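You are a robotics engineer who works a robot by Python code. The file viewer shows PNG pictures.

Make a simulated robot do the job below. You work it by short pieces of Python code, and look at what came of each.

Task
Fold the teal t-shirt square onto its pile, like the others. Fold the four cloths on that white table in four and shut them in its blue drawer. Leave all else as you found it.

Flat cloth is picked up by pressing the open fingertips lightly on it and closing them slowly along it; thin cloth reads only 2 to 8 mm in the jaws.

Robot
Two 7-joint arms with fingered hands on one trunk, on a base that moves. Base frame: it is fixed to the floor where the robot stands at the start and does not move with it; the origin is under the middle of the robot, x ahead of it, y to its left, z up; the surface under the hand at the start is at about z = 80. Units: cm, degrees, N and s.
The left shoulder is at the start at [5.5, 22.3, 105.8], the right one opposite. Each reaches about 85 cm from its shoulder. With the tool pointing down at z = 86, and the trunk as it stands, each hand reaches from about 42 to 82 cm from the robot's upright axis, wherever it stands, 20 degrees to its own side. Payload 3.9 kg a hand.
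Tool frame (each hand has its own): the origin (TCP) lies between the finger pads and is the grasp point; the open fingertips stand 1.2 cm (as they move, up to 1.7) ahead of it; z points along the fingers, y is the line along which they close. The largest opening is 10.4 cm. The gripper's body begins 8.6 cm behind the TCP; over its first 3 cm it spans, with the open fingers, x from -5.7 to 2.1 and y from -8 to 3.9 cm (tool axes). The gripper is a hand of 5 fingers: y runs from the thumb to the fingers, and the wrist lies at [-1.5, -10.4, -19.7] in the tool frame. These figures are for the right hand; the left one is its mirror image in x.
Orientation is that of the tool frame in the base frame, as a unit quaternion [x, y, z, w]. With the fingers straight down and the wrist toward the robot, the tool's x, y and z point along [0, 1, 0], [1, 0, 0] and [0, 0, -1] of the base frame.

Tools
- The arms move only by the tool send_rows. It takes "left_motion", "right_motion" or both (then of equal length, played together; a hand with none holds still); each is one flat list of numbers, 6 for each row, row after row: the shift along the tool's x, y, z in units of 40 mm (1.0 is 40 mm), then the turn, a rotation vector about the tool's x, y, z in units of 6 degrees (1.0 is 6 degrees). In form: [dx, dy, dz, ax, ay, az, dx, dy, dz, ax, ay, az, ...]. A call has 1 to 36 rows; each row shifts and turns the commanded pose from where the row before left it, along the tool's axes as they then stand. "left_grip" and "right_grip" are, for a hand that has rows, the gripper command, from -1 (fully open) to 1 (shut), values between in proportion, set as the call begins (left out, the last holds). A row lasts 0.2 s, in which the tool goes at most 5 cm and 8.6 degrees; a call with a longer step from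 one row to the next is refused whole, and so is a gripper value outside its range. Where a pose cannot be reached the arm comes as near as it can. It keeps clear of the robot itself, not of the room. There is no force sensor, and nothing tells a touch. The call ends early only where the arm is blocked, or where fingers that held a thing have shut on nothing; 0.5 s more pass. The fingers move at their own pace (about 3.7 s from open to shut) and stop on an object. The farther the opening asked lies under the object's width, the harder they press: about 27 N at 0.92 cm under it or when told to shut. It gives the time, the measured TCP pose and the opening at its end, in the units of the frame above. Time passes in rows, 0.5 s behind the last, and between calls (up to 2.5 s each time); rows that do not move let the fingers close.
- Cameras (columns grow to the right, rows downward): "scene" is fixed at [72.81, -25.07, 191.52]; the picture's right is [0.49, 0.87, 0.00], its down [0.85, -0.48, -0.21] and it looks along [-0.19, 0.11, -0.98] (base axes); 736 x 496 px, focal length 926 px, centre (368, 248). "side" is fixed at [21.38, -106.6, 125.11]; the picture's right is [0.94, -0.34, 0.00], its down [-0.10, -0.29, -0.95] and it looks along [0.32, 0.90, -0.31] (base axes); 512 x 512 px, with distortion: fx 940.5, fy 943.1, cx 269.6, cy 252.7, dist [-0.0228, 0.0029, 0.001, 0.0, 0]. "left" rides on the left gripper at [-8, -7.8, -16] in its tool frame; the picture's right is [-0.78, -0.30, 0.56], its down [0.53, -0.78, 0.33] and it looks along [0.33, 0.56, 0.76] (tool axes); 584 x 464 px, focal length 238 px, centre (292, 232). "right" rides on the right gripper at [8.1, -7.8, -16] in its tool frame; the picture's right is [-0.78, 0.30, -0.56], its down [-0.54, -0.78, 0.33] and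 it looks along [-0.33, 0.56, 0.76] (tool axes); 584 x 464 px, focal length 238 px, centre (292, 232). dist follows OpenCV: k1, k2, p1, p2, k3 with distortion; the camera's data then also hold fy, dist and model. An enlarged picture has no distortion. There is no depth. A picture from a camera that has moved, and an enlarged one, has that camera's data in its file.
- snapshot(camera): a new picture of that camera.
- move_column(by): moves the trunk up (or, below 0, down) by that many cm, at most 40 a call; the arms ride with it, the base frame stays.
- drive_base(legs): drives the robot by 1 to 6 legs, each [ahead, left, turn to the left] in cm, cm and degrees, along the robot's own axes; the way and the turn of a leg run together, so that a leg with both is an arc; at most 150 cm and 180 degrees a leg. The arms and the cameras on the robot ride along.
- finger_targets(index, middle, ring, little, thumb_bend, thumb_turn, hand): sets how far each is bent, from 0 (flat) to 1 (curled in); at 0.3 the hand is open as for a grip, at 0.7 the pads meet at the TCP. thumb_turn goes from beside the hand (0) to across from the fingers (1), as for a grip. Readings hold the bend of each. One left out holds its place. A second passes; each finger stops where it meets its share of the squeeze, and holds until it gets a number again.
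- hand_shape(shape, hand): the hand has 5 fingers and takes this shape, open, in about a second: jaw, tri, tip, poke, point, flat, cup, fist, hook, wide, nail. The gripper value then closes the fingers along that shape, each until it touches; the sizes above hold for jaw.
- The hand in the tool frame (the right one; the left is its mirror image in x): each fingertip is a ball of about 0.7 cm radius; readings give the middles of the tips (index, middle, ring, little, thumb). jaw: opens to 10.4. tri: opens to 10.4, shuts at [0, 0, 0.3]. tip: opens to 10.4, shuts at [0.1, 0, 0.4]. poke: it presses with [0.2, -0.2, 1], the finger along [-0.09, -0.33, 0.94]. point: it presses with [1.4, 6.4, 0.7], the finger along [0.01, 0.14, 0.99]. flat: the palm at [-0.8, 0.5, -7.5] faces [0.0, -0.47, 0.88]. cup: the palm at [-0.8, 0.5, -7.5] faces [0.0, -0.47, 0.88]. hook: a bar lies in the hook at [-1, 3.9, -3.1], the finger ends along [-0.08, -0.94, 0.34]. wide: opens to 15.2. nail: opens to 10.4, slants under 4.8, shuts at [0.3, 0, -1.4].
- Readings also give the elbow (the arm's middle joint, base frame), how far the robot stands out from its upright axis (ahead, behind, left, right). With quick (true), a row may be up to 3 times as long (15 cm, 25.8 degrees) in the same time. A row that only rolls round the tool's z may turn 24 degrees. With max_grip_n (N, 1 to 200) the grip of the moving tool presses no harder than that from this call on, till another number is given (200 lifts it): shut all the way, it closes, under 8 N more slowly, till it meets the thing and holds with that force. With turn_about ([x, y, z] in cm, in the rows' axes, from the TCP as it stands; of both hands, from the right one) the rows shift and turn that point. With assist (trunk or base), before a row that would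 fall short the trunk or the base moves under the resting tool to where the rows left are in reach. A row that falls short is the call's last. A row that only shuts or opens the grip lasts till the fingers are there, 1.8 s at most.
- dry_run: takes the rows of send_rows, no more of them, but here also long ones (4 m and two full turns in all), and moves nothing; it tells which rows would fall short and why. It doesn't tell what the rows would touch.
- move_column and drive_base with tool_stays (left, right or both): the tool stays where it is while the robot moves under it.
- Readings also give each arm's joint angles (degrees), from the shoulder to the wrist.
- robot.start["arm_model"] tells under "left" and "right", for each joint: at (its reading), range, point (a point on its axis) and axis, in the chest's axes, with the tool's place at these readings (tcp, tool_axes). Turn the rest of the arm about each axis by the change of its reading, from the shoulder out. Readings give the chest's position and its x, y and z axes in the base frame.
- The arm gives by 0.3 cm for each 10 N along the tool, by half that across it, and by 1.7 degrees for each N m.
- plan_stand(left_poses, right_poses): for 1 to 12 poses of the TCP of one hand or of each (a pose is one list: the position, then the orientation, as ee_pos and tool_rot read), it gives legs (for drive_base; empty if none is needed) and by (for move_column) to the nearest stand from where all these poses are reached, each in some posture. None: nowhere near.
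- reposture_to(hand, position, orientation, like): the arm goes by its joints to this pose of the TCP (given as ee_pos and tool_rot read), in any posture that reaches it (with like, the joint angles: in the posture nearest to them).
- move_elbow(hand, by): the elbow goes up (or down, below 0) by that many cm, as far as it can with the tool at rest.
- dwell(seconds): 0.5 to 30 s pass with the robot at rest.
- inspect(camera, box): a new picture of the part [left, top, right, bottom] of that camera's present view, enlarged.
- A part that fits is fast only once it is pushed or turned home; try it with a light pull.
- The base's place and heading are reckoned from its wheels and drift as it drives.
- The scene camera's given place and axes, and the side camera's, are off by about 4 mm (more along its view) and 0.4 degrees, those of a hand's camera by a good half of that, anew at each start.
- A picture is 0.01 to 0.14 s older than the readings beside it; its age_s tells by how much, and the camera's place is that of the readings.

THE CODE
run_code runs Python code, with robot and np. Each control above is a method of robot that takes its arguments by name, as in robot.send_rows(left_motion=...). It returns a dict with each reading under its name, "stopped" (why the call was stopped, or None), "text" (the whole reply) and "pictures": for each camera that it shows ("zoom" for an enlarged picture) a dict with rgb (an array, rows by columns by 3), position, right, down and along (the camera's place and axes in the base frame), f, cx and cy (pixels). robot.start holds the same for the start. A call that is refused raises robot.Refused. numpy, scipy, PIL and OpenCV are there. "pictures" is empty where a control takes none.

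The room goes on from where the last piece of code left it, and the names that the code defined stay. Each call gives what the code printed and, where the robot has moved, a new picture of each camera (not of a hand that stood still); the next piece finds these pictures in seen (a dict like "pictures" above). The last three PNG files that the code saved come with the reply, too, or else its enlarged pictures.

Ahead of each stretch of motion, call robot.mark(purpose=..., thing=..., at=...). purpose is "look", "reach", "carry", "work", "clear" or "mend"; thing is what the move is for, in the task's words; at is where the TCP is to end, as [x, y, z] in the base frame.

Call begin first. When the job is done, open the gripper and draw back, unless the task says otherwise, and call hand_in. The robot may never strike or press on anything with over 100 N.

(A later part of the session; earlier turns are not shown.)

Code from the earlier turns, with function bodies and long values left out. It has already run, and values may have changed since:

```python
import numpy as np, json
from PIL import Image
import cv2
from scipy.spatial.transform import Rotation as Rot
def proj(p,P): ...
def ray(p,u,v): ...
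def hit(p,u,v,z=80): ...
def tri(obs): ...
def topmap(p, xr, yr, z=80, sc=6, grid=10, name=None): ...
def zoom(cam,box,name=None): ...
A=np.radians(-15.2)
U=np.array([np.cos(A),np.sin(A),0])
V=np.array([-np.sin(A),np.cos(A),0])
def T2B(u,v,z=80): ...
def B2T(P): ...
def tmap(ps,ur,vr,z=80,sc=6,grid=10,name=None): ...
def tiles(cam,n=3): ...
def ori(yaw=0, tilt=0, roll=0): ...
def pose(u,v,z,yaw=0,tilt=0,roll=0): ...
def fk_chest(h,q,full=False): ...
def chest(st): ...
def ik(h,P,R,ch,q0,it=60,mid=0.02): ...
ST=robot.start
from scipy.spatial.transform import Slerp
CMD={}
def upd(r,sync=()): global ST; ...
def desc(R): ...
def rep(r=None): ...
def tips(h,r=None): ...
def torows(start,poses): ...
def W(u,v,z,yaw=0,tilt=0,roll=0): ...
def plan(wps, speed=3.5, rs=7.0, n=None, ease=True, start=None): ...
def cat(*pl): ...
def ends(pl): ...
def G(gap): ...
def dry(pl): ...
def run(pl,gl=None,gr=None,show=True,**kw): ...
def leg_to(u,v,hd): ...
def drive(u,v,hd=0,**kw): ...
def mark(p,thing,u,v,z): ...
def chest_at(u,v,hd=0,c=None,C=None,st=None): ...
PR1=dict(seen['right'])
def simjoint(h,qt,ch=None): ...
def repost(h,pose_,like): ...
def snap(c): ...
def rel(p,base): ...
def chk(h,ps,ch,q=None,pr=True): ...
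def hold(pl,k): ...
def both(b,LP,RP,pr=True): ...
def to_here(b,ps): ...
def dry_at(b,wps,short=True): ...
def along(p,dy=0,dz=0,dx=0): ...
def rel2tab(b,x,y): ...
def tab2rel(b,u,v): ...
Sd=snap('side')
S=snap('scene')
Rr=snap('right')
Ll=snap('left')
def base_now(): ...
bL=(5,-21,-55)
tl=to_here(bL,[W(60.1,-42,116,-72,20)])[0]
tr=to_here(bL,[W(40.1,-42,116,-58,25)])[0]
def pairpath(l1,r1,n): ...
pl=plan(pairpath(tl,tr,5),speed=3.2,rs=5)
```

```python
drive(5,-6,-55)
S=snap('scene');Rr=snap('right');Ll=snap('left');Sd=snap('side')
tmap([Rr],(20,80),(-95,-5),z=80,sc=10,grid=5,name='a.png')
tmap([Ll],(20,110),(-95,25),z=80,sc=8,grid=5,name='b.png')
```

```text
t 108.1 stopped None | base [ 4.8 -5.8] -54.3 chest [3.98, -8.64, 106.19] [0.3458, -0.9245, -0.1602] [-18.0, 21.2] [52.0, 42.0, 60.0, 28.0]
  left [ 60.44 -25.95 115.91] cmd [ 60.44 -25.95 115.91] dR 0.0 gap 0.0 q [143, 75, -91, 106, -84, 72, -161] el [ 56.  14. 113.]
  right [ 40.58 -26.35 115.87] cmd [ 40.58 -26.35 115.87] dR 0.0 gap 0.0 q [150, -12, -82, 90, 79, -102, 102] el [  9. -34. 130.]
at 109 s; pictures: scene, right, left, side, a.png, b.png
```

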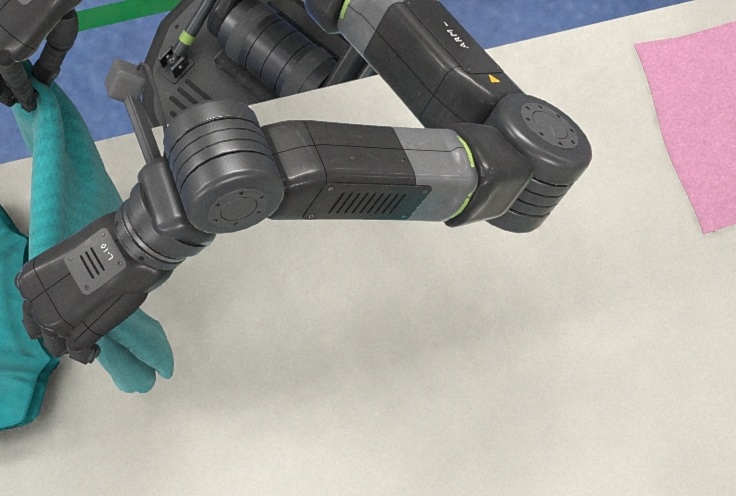

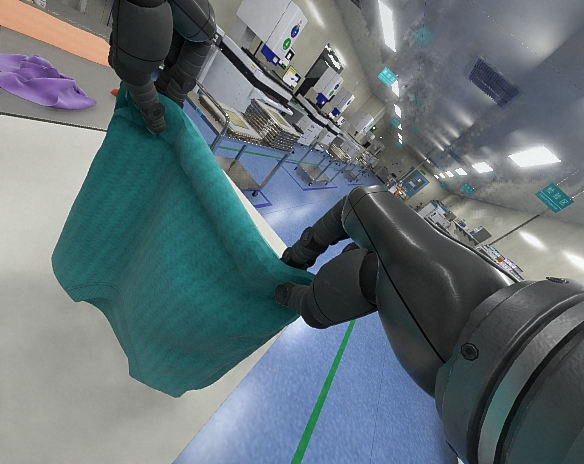

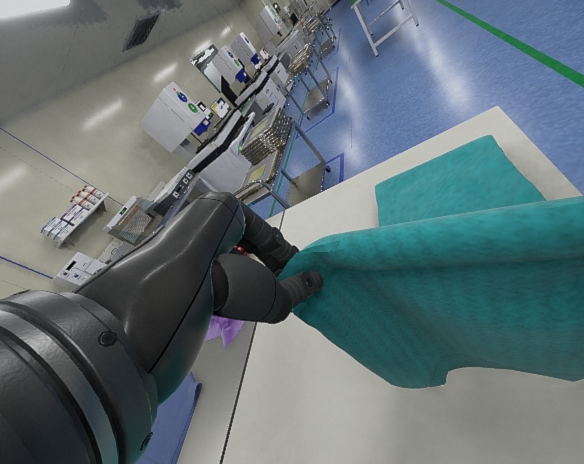

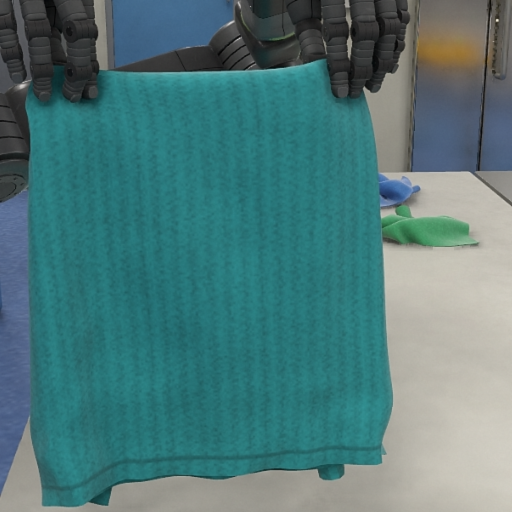

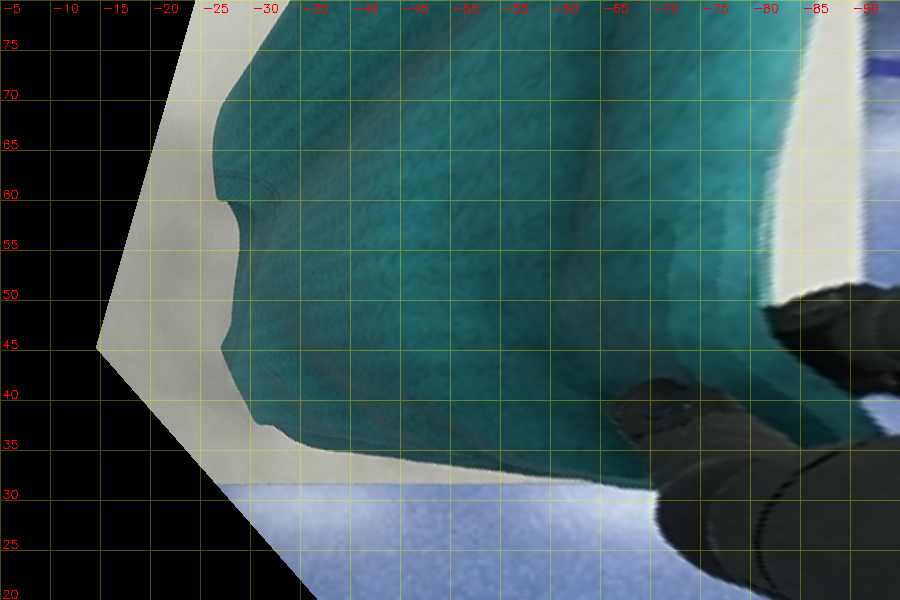

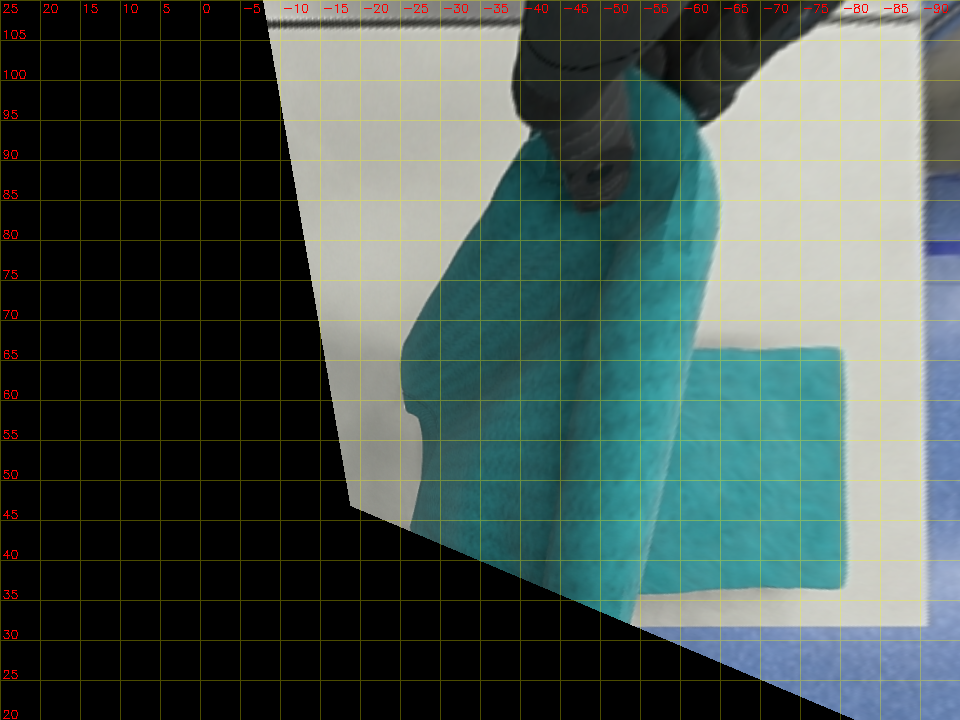

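```python
X,e=tri([(PR1,408,396),(Ll,490,135)]);print(B2T(X).round(1),e)
for z in (85.5,86,86.5):
    print(z,[B2T(hit(Ll,*uv,z))[:2].round(1) for uv in [(490,135),(375,186),(543,198),(379,224)]])
print(tips('left'),tips('right'))
for h in('left','right'):
    print(h,proj(Sd,np.array([T2B(*t) for t in tips(h)]))[0].round())
```

```text
[ 37.6 -75.4  84.2] [np.float64(0.49), np.float64(0.49)]
85.5 [array([ 38.1, -72.9]), array([ 64.6, -72.7]), array([ 37.5, -51.6]), array([ 64.5, -58. ])]
86 [array([ 38.2, -72.3]), array([ 64.4, -72. ]), array([ 37.6, -51.2]), array([ 64.3, -57.5])]
86.5 [array([ 38.3, -71.6]), array([ 64.2, -71.4]), array([ 37.7, -50.8]), array([ 64.1, -57. ])]
[[ 60.25 -27.19 115.6 ]
 [ 61.45 -26.03 115.65]
 [ 63.02 -25.08 115.85]
 [ 64.4  -24.41 117.14]
 [ 58.96 -25.68 115.41]] [[ 41.38 -26.2  115.59]
 [ 40.27 -26.97 115.65]
 [ 38.41 -28.04 115.87]
 [ 36.81 -28.42 117.12]
 [ 39.78 -25.44 115.  ]]
left [[352.  83.]
 [365.  80.]
 [384.  75.]
 [400.  57.]
 [332.  83.]]
right [[99. 84.]
 [83. 84.]
 [55. 84.]
 [30. 67.]
 [79. 90.]]
at 109 s; pictures: none, as the robot has not moved
```

```python
b=base_now();drive(b[0]+0.3,b[1]-15.5,b[2])
pl=plan({'left':[W(60.9,-51,107.5,-71,16),W(60.9,-60,99.5,-70,11)],'right':[W(40.9,-51,107.5,-60,20),W(40.9,-60,99.5,-62,13)]},speed=2.4)
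print(dry(pl))
run(pl)
```

```text
t 112.3 stopped None | base [  4.9 -21.9] -54.3 chest [0.04, -23.78, 106.19] [0.3441, -0.9252, -0.1601] [-18.0, 21.2] [52.0, 42.0, 60.0, 28.0]
  left [ 60.55 -41.61 115.89] cmd [ 60.55 -41.61 115.89] dR 0.0 gap 0.0 q [143, 75, -91, 106, -84, 72, -161] el [ 56.  -1. 113.]
  right [ 40.76 -42.06 115.81] cmd [ 40.76 -42.06 115.81] dR 0.0 gap 0.0 q [150, -12, -83, 90, 79, -103, 102] el [  9. -50. 130.]
every row is in reach
left fingertips at the last pose, as now bent (base frame): [[42.3, -75.0, 99.1], [43.8, -74.2, 99.2], [45.6, -73.8, 99.5], [47.0, -73.6, 100.7], [41.5, -73.3, 99.1]]
right fingertips at the last pose, as now bent (base frame): [[24.3, -68.9, 99.1], [23.1, -69.4, 99.2], [20.9, -69.6, 99.4], [19.4, -69.7, 100.7], [23.1, -67.5, 98.8]]
t 115.7 stopped None | base [  4.9 -21.9] -54.3 chest [-0.02, -23.98, 106.19] [0.3443, -0.9248, -0.1616] [-18.0, 21.2] [68.0, 42.0, 54.0, 28.0]
  left [ 60.86 -60.02  99.36] cmd [ 60.9 -60.   99.5] dR 0.5 gap 0.0 q [122, 50, -102, 92, -99, 52, -148] el [ 58. -16. 114.]
  right [ 41.06 -60.07  99.57] cmd [ 40.9 -60.   99.5] dR 0.5 gap 0.0 q [129, 4, -101, 98, 68, -87, 103] el [  7. -63. 121.]
at 116 s; pictures: scene, right, left, side
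```

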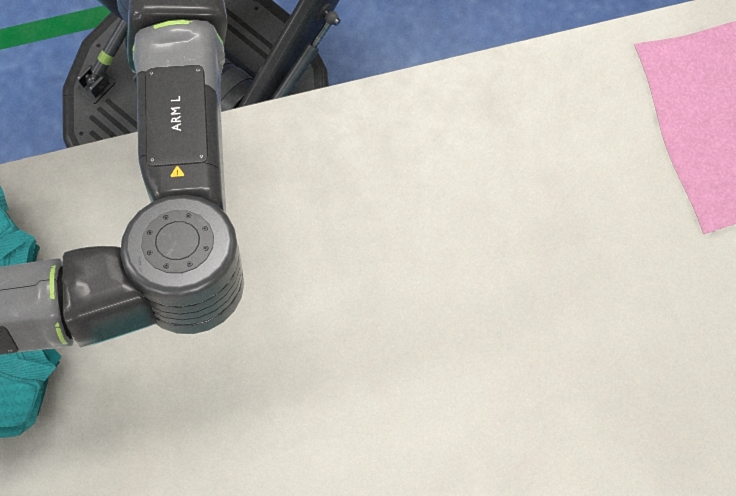

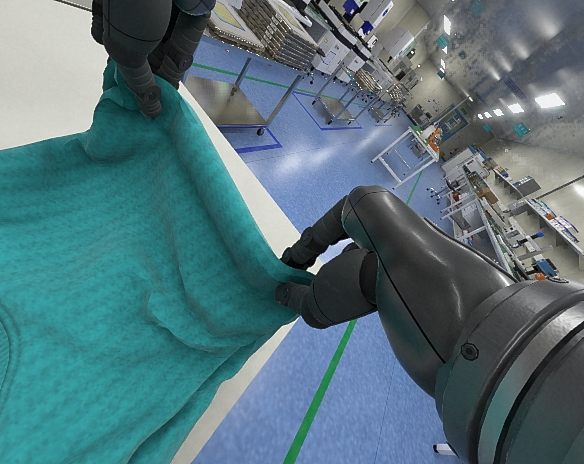

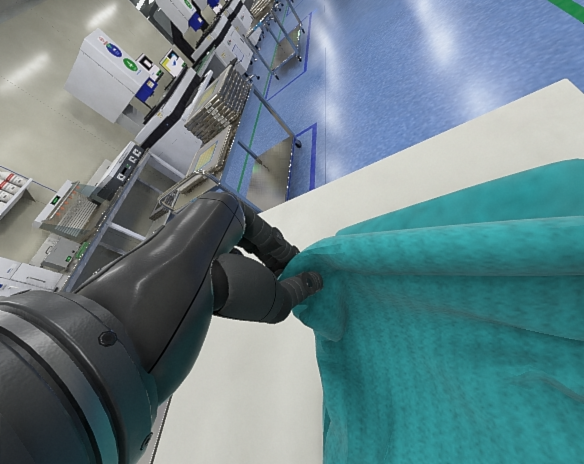

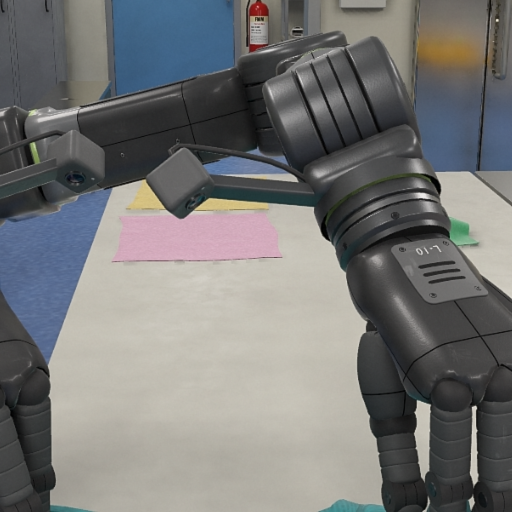

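```python
zs=zoom('scene',[0,170,130,450],'z1.png')
tmap([zs],(30,70),(-50,-30),z=87,sc=14,grid=5,name='a.png')
tmap([snap('right')],(28,72),(-80,-35),z=88,sc=14,grid=5,name='b.png')
```

```text
at 116 s; pictures: z1.png, a.png, b.png
```

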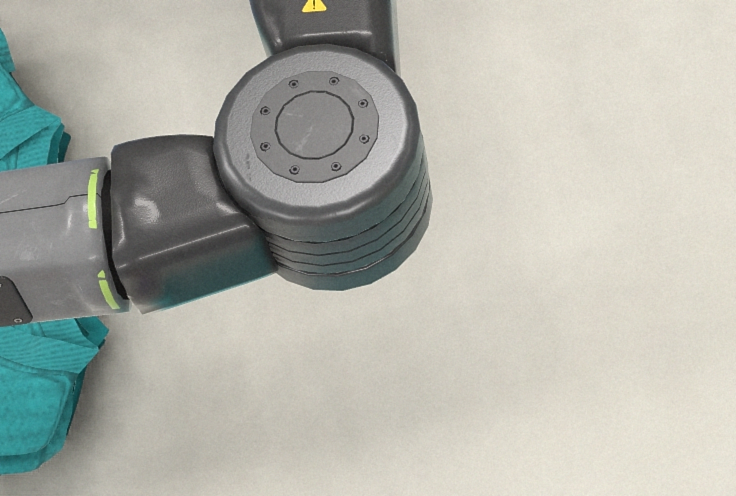

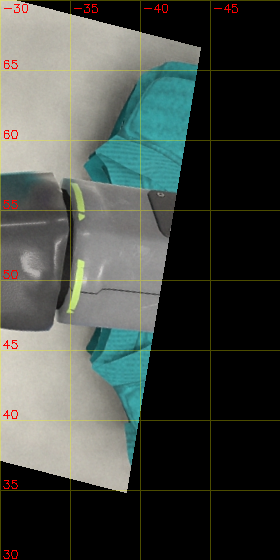

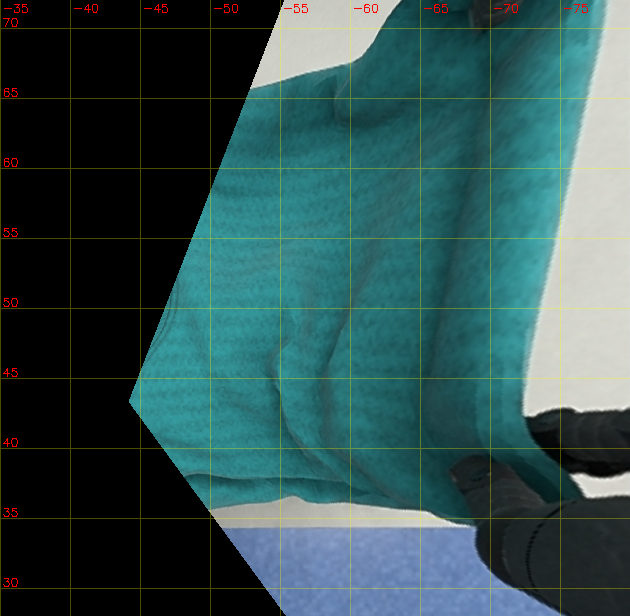

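```python
pl=plan({'left':[W(60.8,-66.5,94.5,-69,7),W(60.8,-71,89.5,-68,2)],'right':[W(40.7,-66.5,94.5,-65,8),W(40.7,-71,89.5,-68,2)]},speed=2.0)
print(dry(pl))
run(pl)
zs=zoom('scene',[0,170,130,450],'z1.png')
tmap([snap('right')],(28,72),(-85,-35),z=88,sc=14,grid=5,name='a.png')
tmap([snap('left')],(28,72),(-85,-35),z=88,sc=14,grid=5,name='b.png')
```

```text
every row is in reach
left fingertips at the last pose, as now bent (base frame): [[39.4, -85.6, 89.0], [40.8, -84.7, 89.1], [42.6, -84.3, 89.5], [44.1, -84.3, 90.7], [38.6, -83.9, 89.2]]
right fingertips at the last pose, as now bent (base frame): [[21.3, -79.5, 89.1], [20.0, -79.8, 89.1], [17.8, -79.9, 89.4], [16.3, -80.0, 90.7], [20.2, -77.9, 89.1]]
t 118.1 stopped None | base [  4.9 -21.9] -54.3 chest [-0.07, -24.06, 106.16] [0.3444, -0.9246, -0.1625] [-18.0, 21.2] [77.0, 42.0, 43.0, 33.0]
  left [ 60.77 -70.96  89.48] cmd [ 60.8 -71.   89.5] dR 0.1 gap 0.0 q [109, 27, -102, 61, -94, 51, -155] el [ 54. -30. 110.]
  right [ 40.92 -70.93  89.68] cmd [ 40.7 -71.   89.5] dR 0.6 gap 0.0 q [116, 9, -106, 83, 68, -77, 92] el [  6. -67. 114.]
at 119 s; pictures: scene, right, left, side, z1.png, a.png, b.png
```

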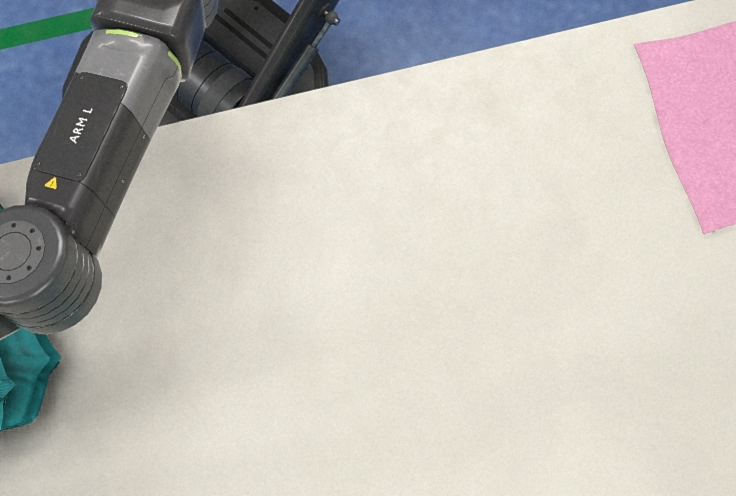

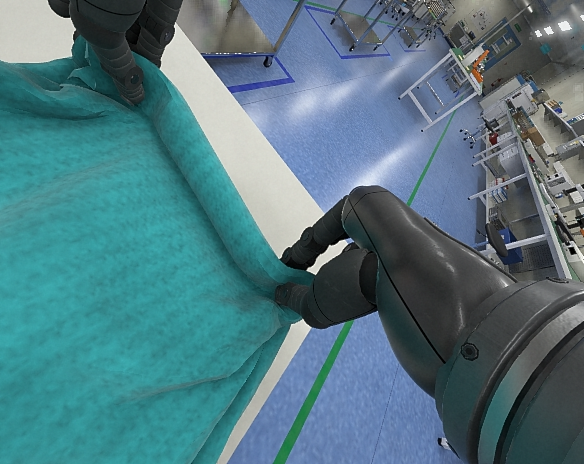

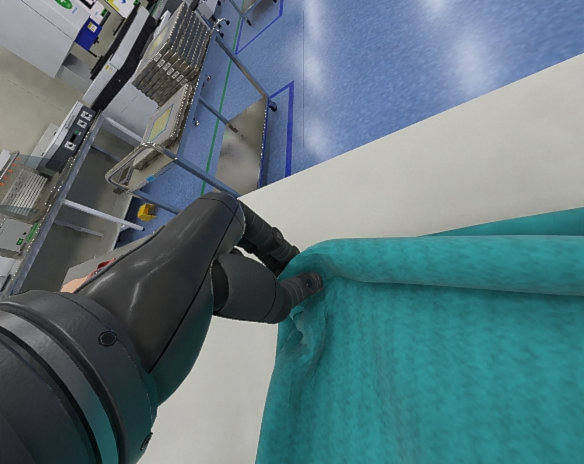

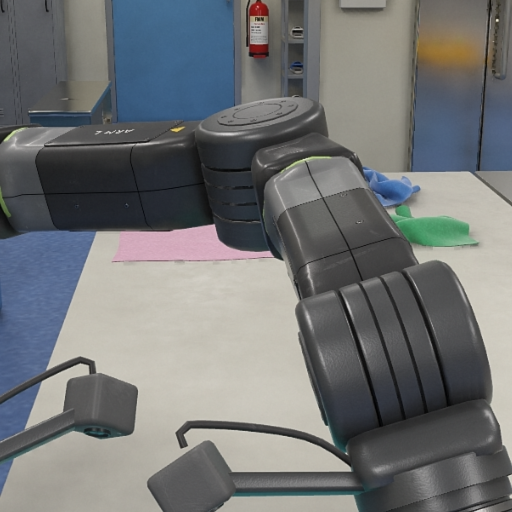

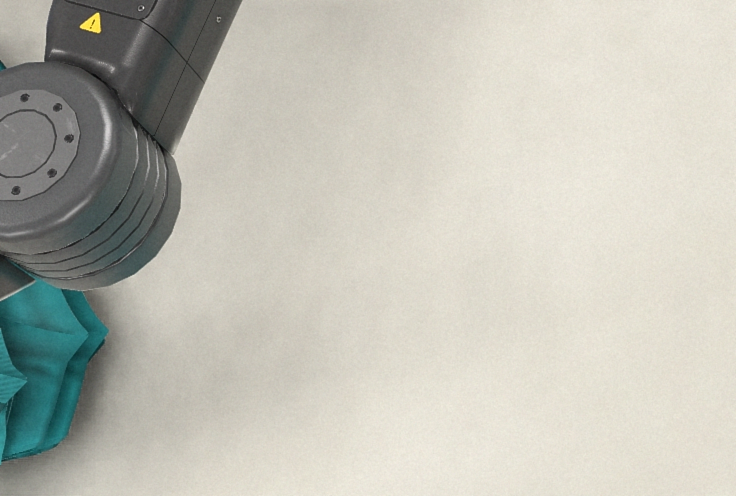

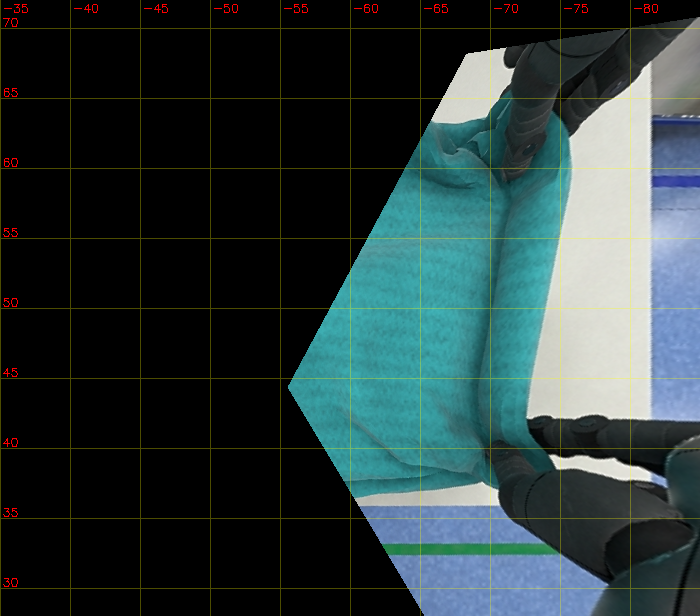

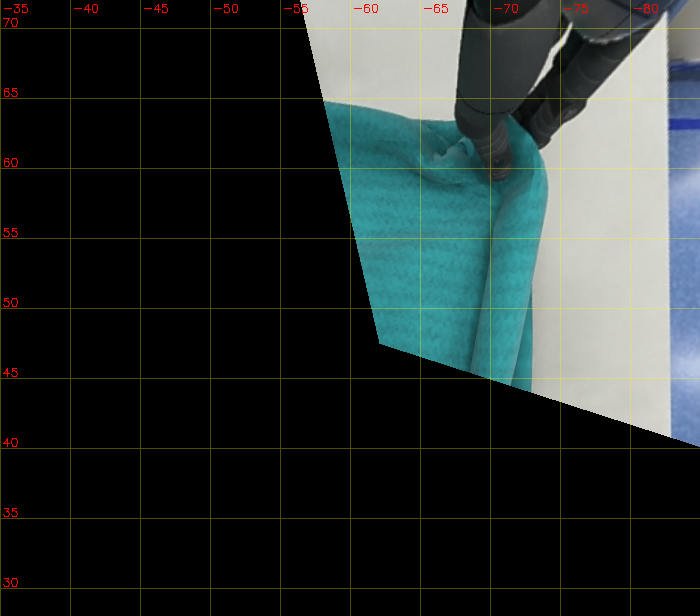

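```python
mark('clear','teal t-shirt',55,-60,105)
p1=plan({'left':[W(60.9,-71.4,89.2,-68,1),W(61.3,-72.6,89.6,-68,2)],'right':[W(40.7,-71.3,89.2,-70,0),W(41.0,-72.6,89.6,-70,0)]},n=8,ease=False)
p2=plan({'left':[W(61.3,-73.4,93,-67,5),W(62,-70,99,-62,8)],'right':[W(41,-73.6,93,-68,0),W(39,-70,99,-62,5)]},speed=2.6,start=ends(p1))
print(dry(cat(p1,p2)))
run(cat(p1,p2),gl=3.6,gr=3.6)
tmap([snap('right')],(28,72),(-85,-35),z=88,sc=14,grid=5,name='a.png')
tmap([snap('left')],(28,72),(-85,-35),z=88,sc=14,grid=5,name='b.png')
```

```text
every row is in reach
left fingertips at the last pose, as now bent (base frame): [[40.9, -85.0, 98.5], [42.3, -84.0, 98.6], [43.9, -83.3, 99.0], [45.4, -83.0, 100.2], [39.9, -83.3, 98.6]]
right fingertips at the last pose, as now bent (base frame): [[19.9, -78.0, 98.6], [18.6, -78.4, 98.6], [16.4, -78.8, 98.9], [15.0, -79.0, 100.2], [18.6, -76.6, 98.5]]
t 122.6 stopped None | base [  4.9 -21.9] -54.3 chest [-0.12, -23.99, 106.47] [0.3446, -0.9252, -0.1586] [-18.0, 21.2] [78.0, 42.0, 44.0, 35.0]
  left [ 61.96 -70.19  99.03] cmd [ 62. -70.  99.] dR 0.2 gap 3.38 q [117, 30, -102, 66, -98, 55, -146] el [ 55. -28. 115.]
  right [ 38.93 -70.2   99.  ] cmd [ 39. -70.  99.] dR 0.3 gap 3.61 q [124, 14, -102, 89, 72, -79, 84] el [  2. -67. 119.]
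at 123 s; pictures: scene, right, left, side, a.png, b.png
```

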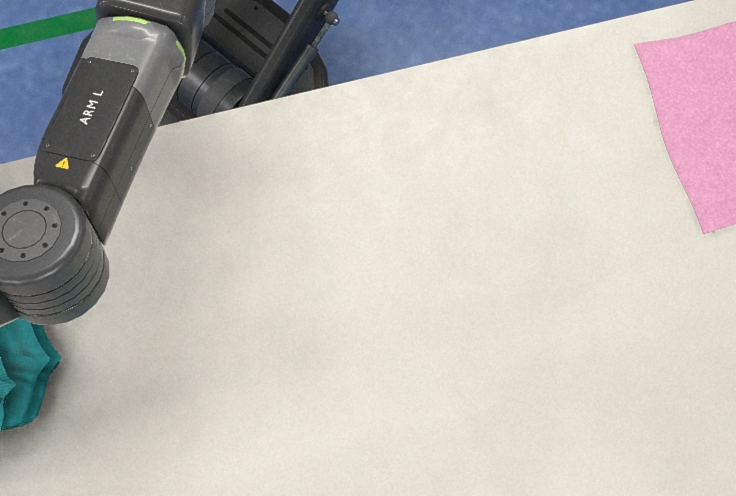

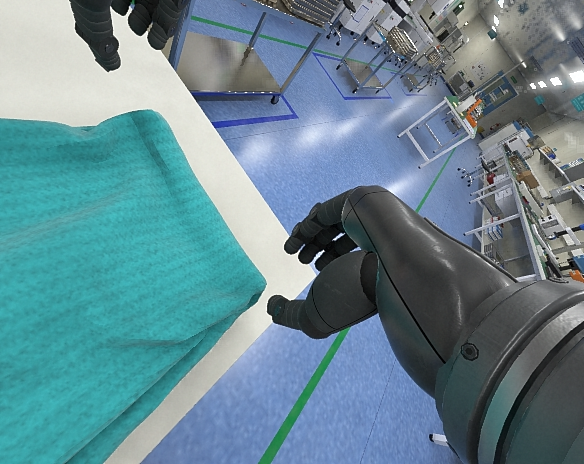

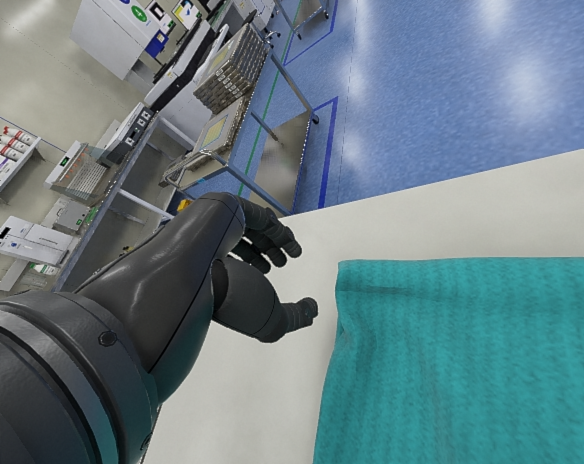

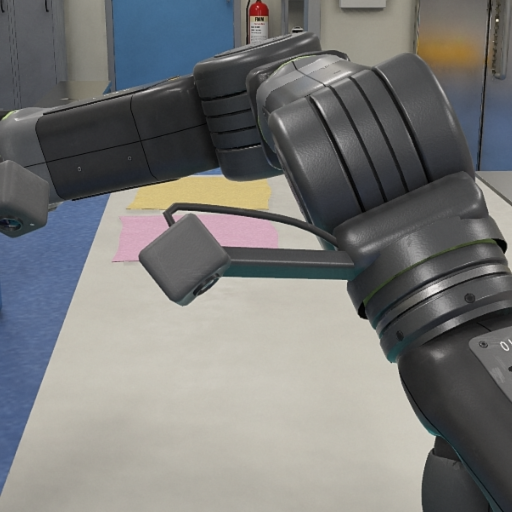

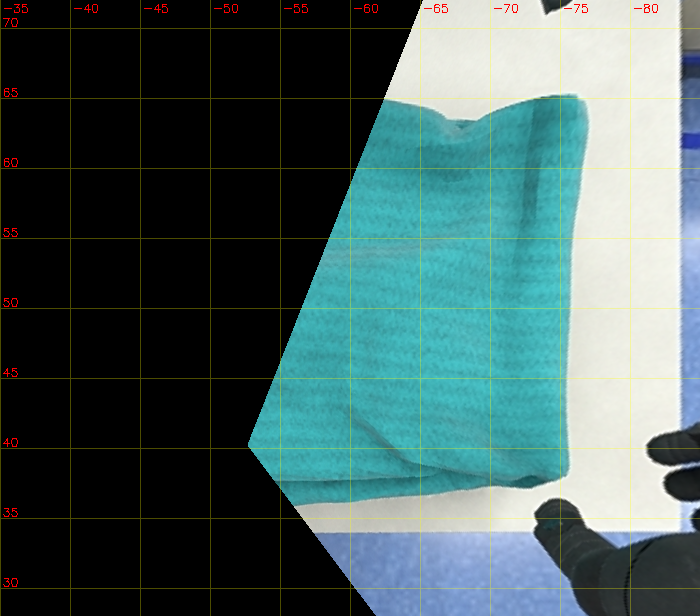

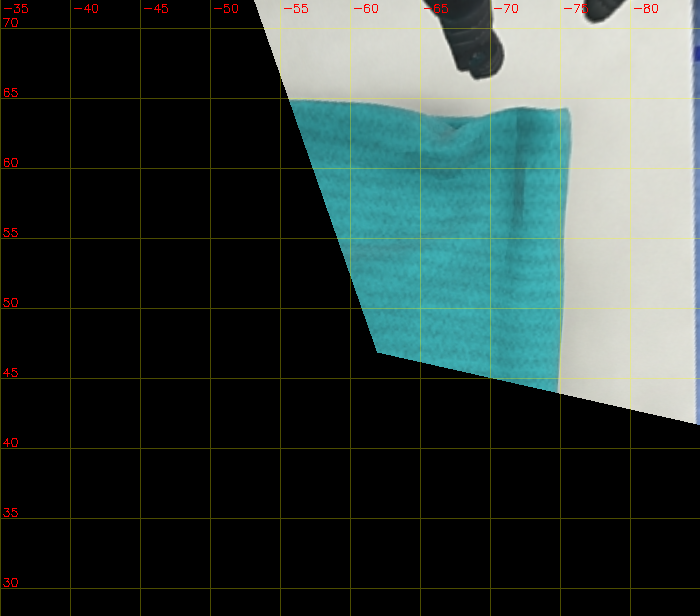

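```python
b=base_now()
def WR(x,y,z,yaw=0,tilt=0,b=None):
    b=b or base_now(); return W(*rel2tab(b,x,y),z,b[2]+yaw,tilt)
pl=plan({'left':[W(60,-55,105,-58,10),W(58,-36,106,-55,12)],'right':[W(32,-62,103,-55,8),W(22,-58,103,-52,12)]},speed=4)
print(dry(pl))
run(pl)
TL=tiles('left');TR=tiles('right')
tmap(TR,(28,72),(-85,-30),z=88,sc=14,grid=5,name='a.png')
tmap(TL,(28,72),(-85,-30),z=88,sc=14,grid=5,name='b.png')
```

```text
every row is in reach
left fingertips at the last pose, as now bent (base frame): [[46.6, -52.7, 106.1], [48.2, -52.1, 106.1], [49.7, -51.5, 106.5], [51.1, -50.9, 107.7], [45.5, -47.8, 105.2]]
right fingertips at the last pose, as now bent (base frame): [[7.4, -64.0, 103.1], [5.8, -64.7, 103.1], [4.2, -65.3, 103.4], [2.9, -65.8, 104.7], [4.9, -59.6, 102.1]]
t 126.3 stopped None | base [  4.9 -21.9] -54.3 chest [-0.13, -23.85, 106.19] [0.3445, -0.925, -0.1602] [-18.0, 21.2] [48.0, 42.0, 62.0, 46.0]
  left [ 57.8  -36.24 105.99] cmd [ 58. -36. 106.] dR 0.3 gap 3.38 q [143, 85, -96, 127, -97, 81, -138] el [ 55.   3. 109.]
  right [ 21.87 -58.29 102.88] cmd [ 22. -58. 103.] dR 0.2 gap 3.61 q [139, 36, -93, 136, 78, -87, 99] el [-12. -67. 123.]
at 126 s; pictures: scene, right, left, side, a.png, b.png
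```

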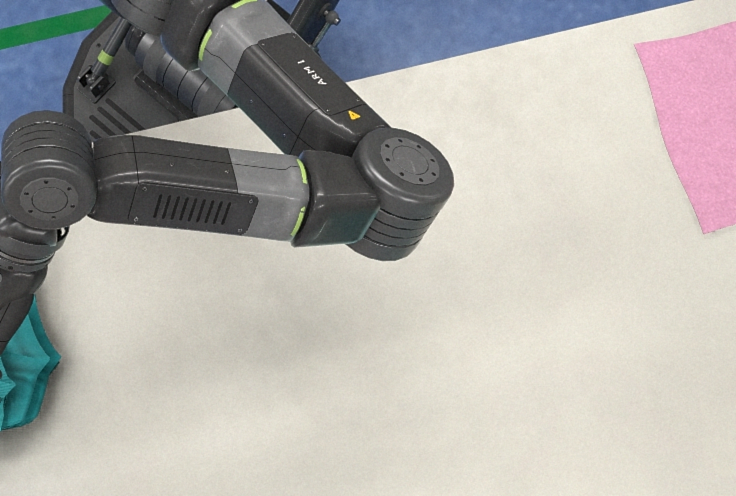

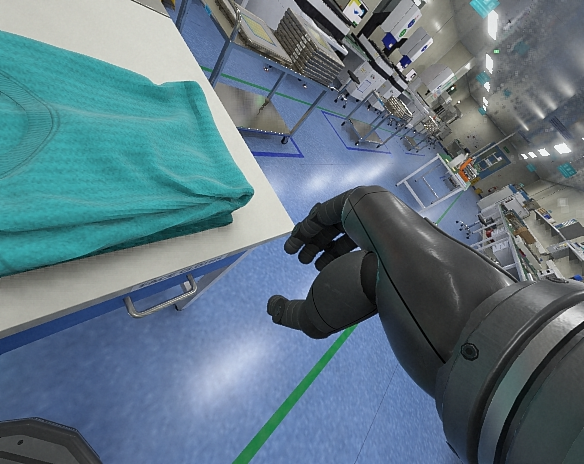

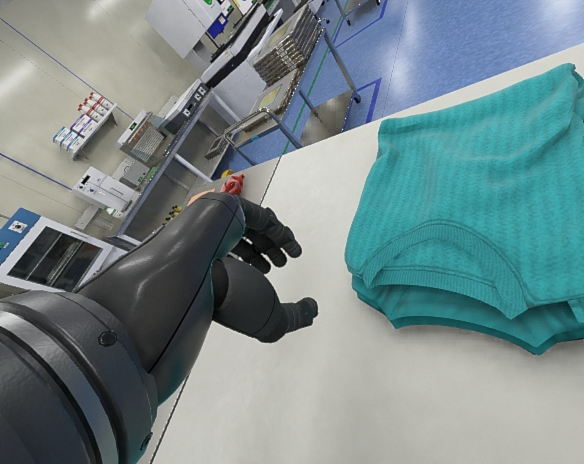

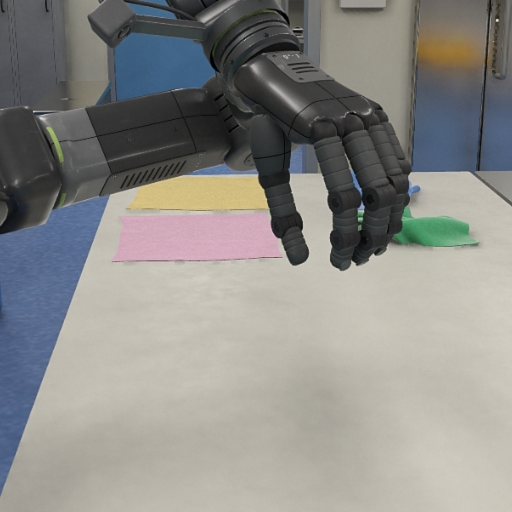

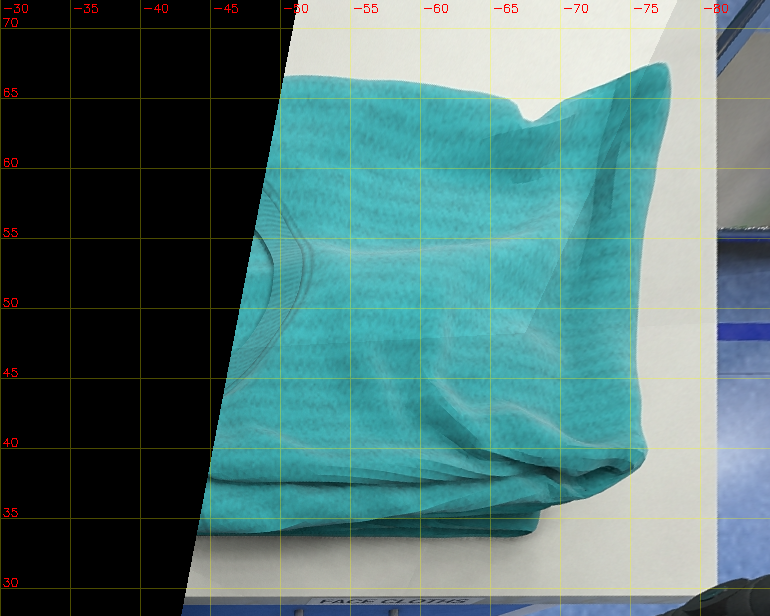

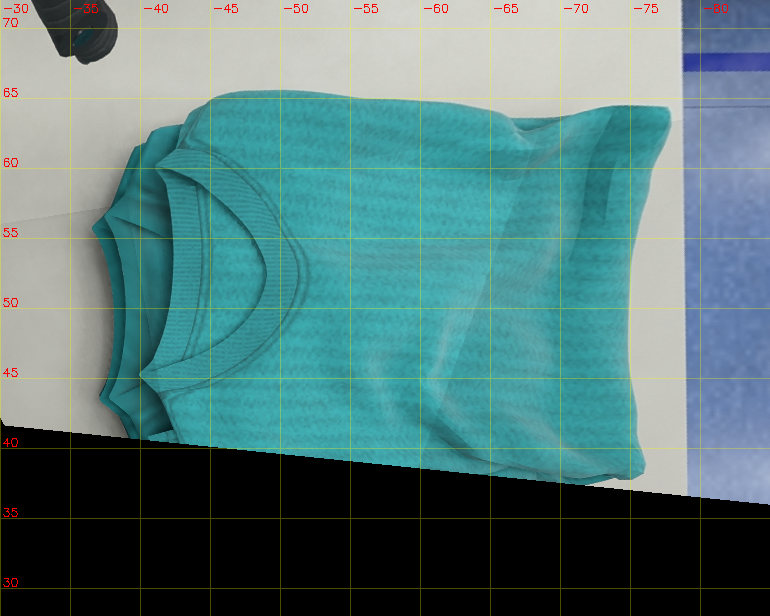

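```python
Rr=snap('right');Ll=snap('left')
za=zoom('right',[0,20,300,340],'z1.png')
zb=zoom('left',[320,40,584,380],'z2.png')
PR2=Rr;PL2=Ll
```

```text
at 126 s; pictures: z1.png, z2.png
```

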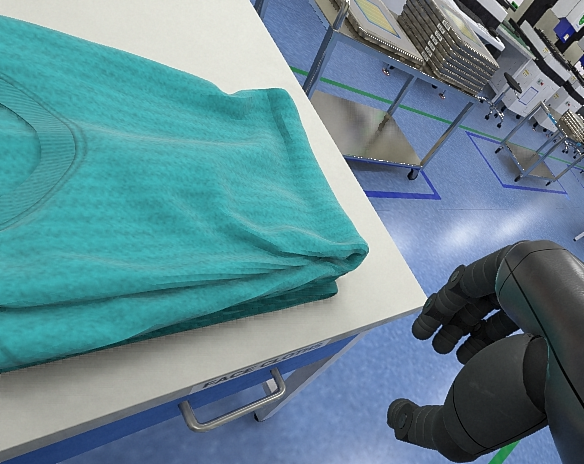

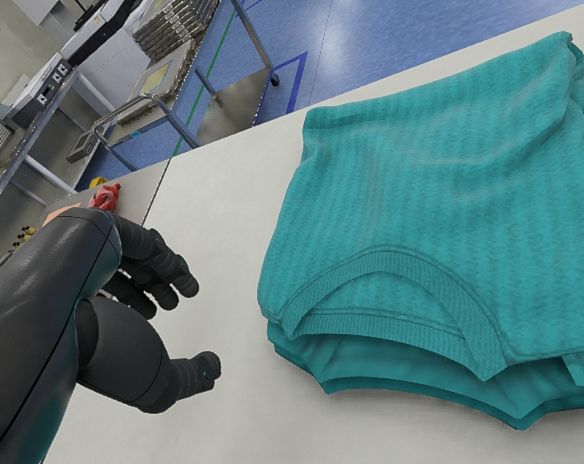

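```python
for n,o in [('near fold corner',[(za,367,250),(zb,570,33)]),('far fold corner',[(za,283,89),(zb,309,108)]),('neck low',[(za,41,150),(zb,383,272)])]:
    X,e=tri(o);print(n,B2T(X).round(1),e)
zc=zoom('right',[100,240,260,350],'z1.png')
print(proj(zc,T2B(29,-53,73)))
zd=zoom('right',[0,200,200,400],'z2.png')
Image.fromarray(cv2.resize(PR1['rgb'][370:430,235:315],None,fx=8,fy=8,interpolation=cv2.INTER_CUBIC)).save('z3.png')
```

```text
near fold corner [ 38.1 -74.1  89.1] [np.float64(0.21), np.float64(0.21)]
far fold corner [ 62.2 -73.5  91.3] [np.float64(0.01), np.float64(0.01)]
neck low [ 52.4 -49.6  86.8] [np.float64(0.02), np.float64(0.02)]
(array([ 75.05473806, 326.13052828]), np.float64(35.16624597828612))
at 126 s; pictures: z1.png, z2.png, z3.png
```

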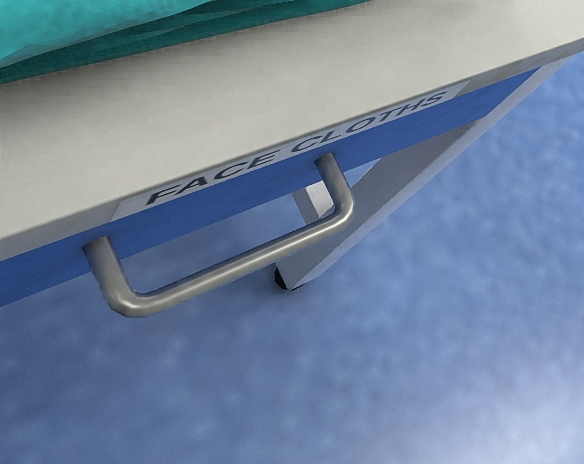

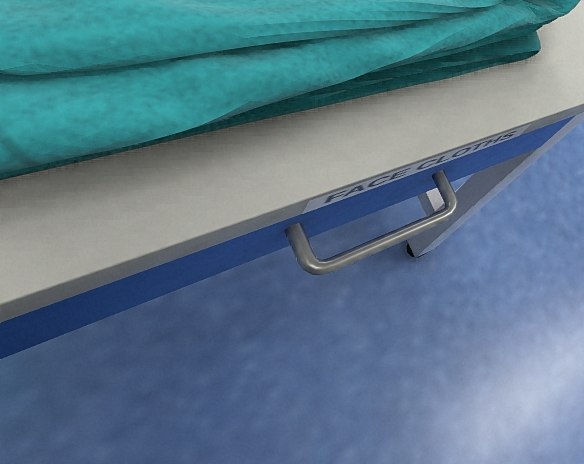

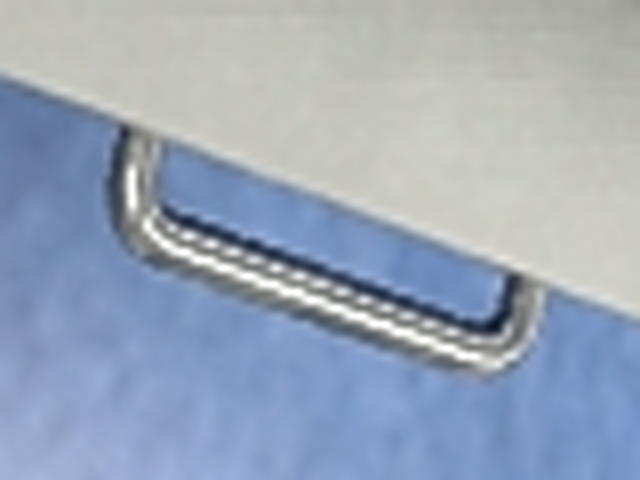

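```python
def shifted(p,du,dv):
    q=dict(p);q['position']=p['position']+du*U+dv*V;return q
P1s=shifted(PR1,0.6,0)
for n,o in [('handle left',[(P1s,252.5,399.4),(zc,128,308)]),('handle right',[(P1s,298.1,414.4),(zc,345,215)])]:
    X,e=tri(o);print(n,B2T(X).round(1),e)
def hitu(p,px,py,u):
    d=ray(p,px,py);t=(u-p['position']@U)/(d@U);return B2T(p['position']+t*d)
print('table edge',B2T(hit(zd,0,305,80)),B2T(hit(zd,583,103,80)))
for u in (31.8,32.5,33):
  print(u,[hitu(zd,*uv,u).round(1) for uv in [(293,232),(438,175),(0,322),(0,357),(570,117),(530,150)]])
print(B2T(hit(zd,413,255,0)),B2T(Rr['position']))
```

```text
handle left [ 29.6 -56.   68.3] [np.float64(0.04), np.float64(0.04)]
handle right [ 29.8 -67.5  66.9] [np.float64(0.0), np.float64(0.0)]
table edge [ 31.53696272 -42.73217127  80.        ] [ 31.7018847  -75.91066762  80.        ]
31.8 [array([ 31.8, -54.8,  72.3]), array([ 31.8, -64.9,  73.1]), array([ 31.8, -42.4,  76.2]), array([ 31.8, -41.6,  69. ]), array([ 31.8, -76.7,  76.5]), array([ 31.8, -76. ,  69.3])]
32.5 [array([ 32.5, -55.5,  69.3]), array([ 32.5, -66.2,  70.2]), array([ 32.5, -42.2,  73.4]), array([ 32.5, -41.4,  65.8]), array([ 32.5, -78.9,  73.7]), array([ 32.5, -78.1,  66.1])]
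33 [array([ 33. , -55.9,  67.1]), array([ 33. , -67.2,  68. ]), array([ 33. , -42.1,  71.5]), array([ 33. , -41.2,  63.5]), array([ 33. , -80.4,  71.8]), array([ 33. , -79.6,  63.8])]
[ 35.69508112 -87.12104093   0.        ] [ 21.48511447 -44.86642014 116.91      ]
at 126 s; pictures: none, as the robot has not moved
```

```python
tmap([PR2],(-200,60),(-330,20),z=0,sc=2.5,grid=50,name='a.png')
```

```text
at 126 s; pictures: a.png
```

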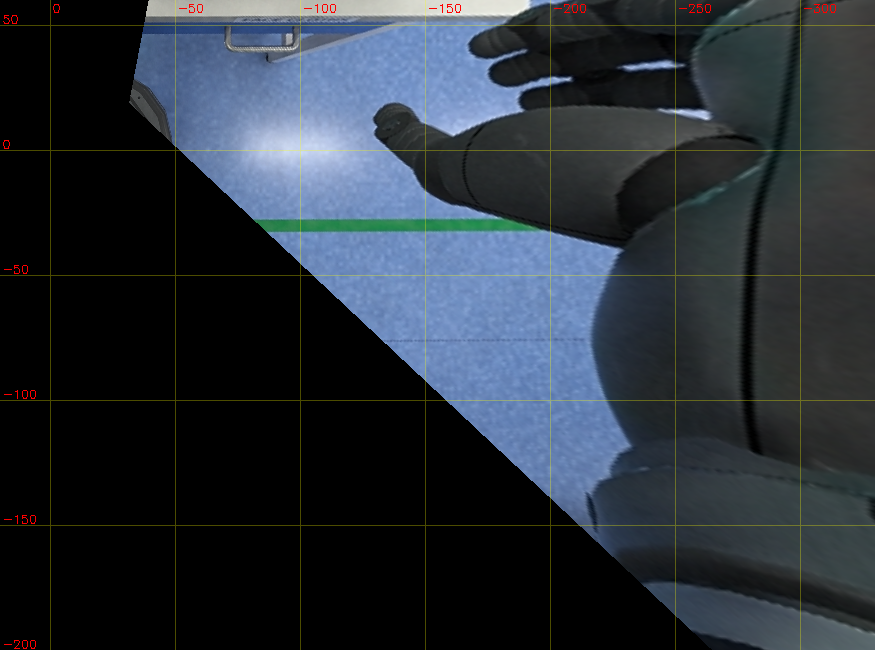

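```python
mark('reach','blue drawer',29,-61,69)
drive(-38,-40,0)
za=zoom('right',[150,20,420,260],'z1.png')
```

```text
t 129.3 stopped None | base [-37.8 -39.9] -0.7 chest [-45.25, -28.91, 106.18] [0.9498, -0.2683, -0.1611] [-18.0, 21.2] [48.0, 42.0, 62.0, 46.0]
  left [  5.06  -5.82 105.89] cmd [  5.06  -5.82 105.89] dR 0.0 gap 3.38 q [143, 85, -96, 127, -97, 81, -138] el [-28.  15. 109.]
  right [  1.64 -47.82 102.9 ] cmd [  1.64 -47.82 102.9 ] dR 0.0 gap 3.61 q [139, 36, -93, 136, 78, -88, 99] el [-11. -80. 123.]
at 129 s; pictures: scene, right, left, side, z1.png
```

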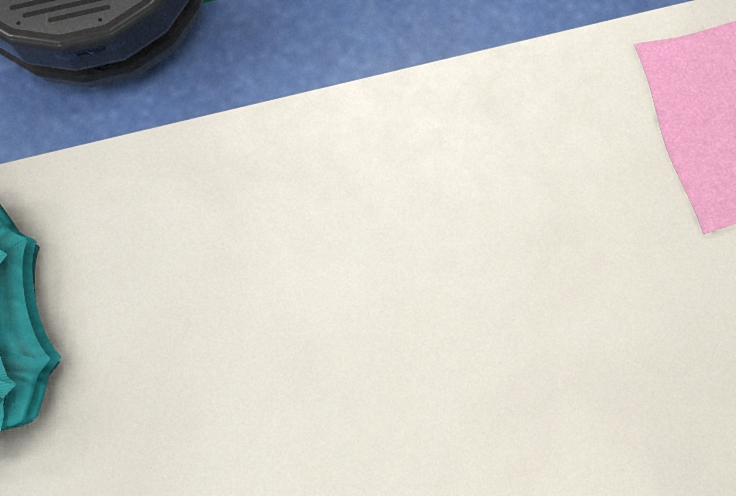

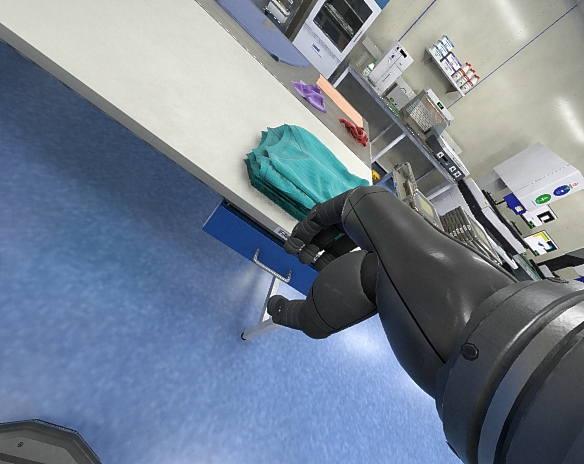

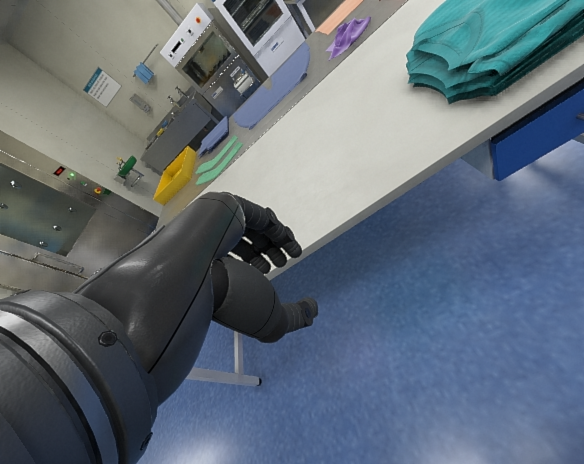

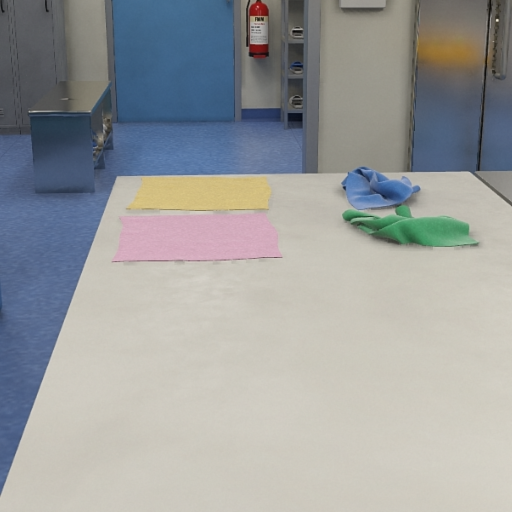

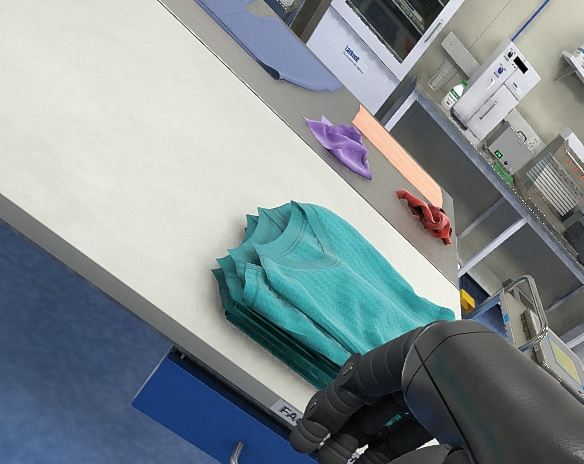

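```python
za=zoom('right',[235,115,375,226],'z1.png')
zb=zoom('left',[400,0,584,146],'z2.png')
zc=zoom('right',[195,190,335,301],'z3.png')
PR3=snap('right');PL3=snap('left')
```

```text
at 129 s; pictures: z1.png, z2.png, z3.png
```

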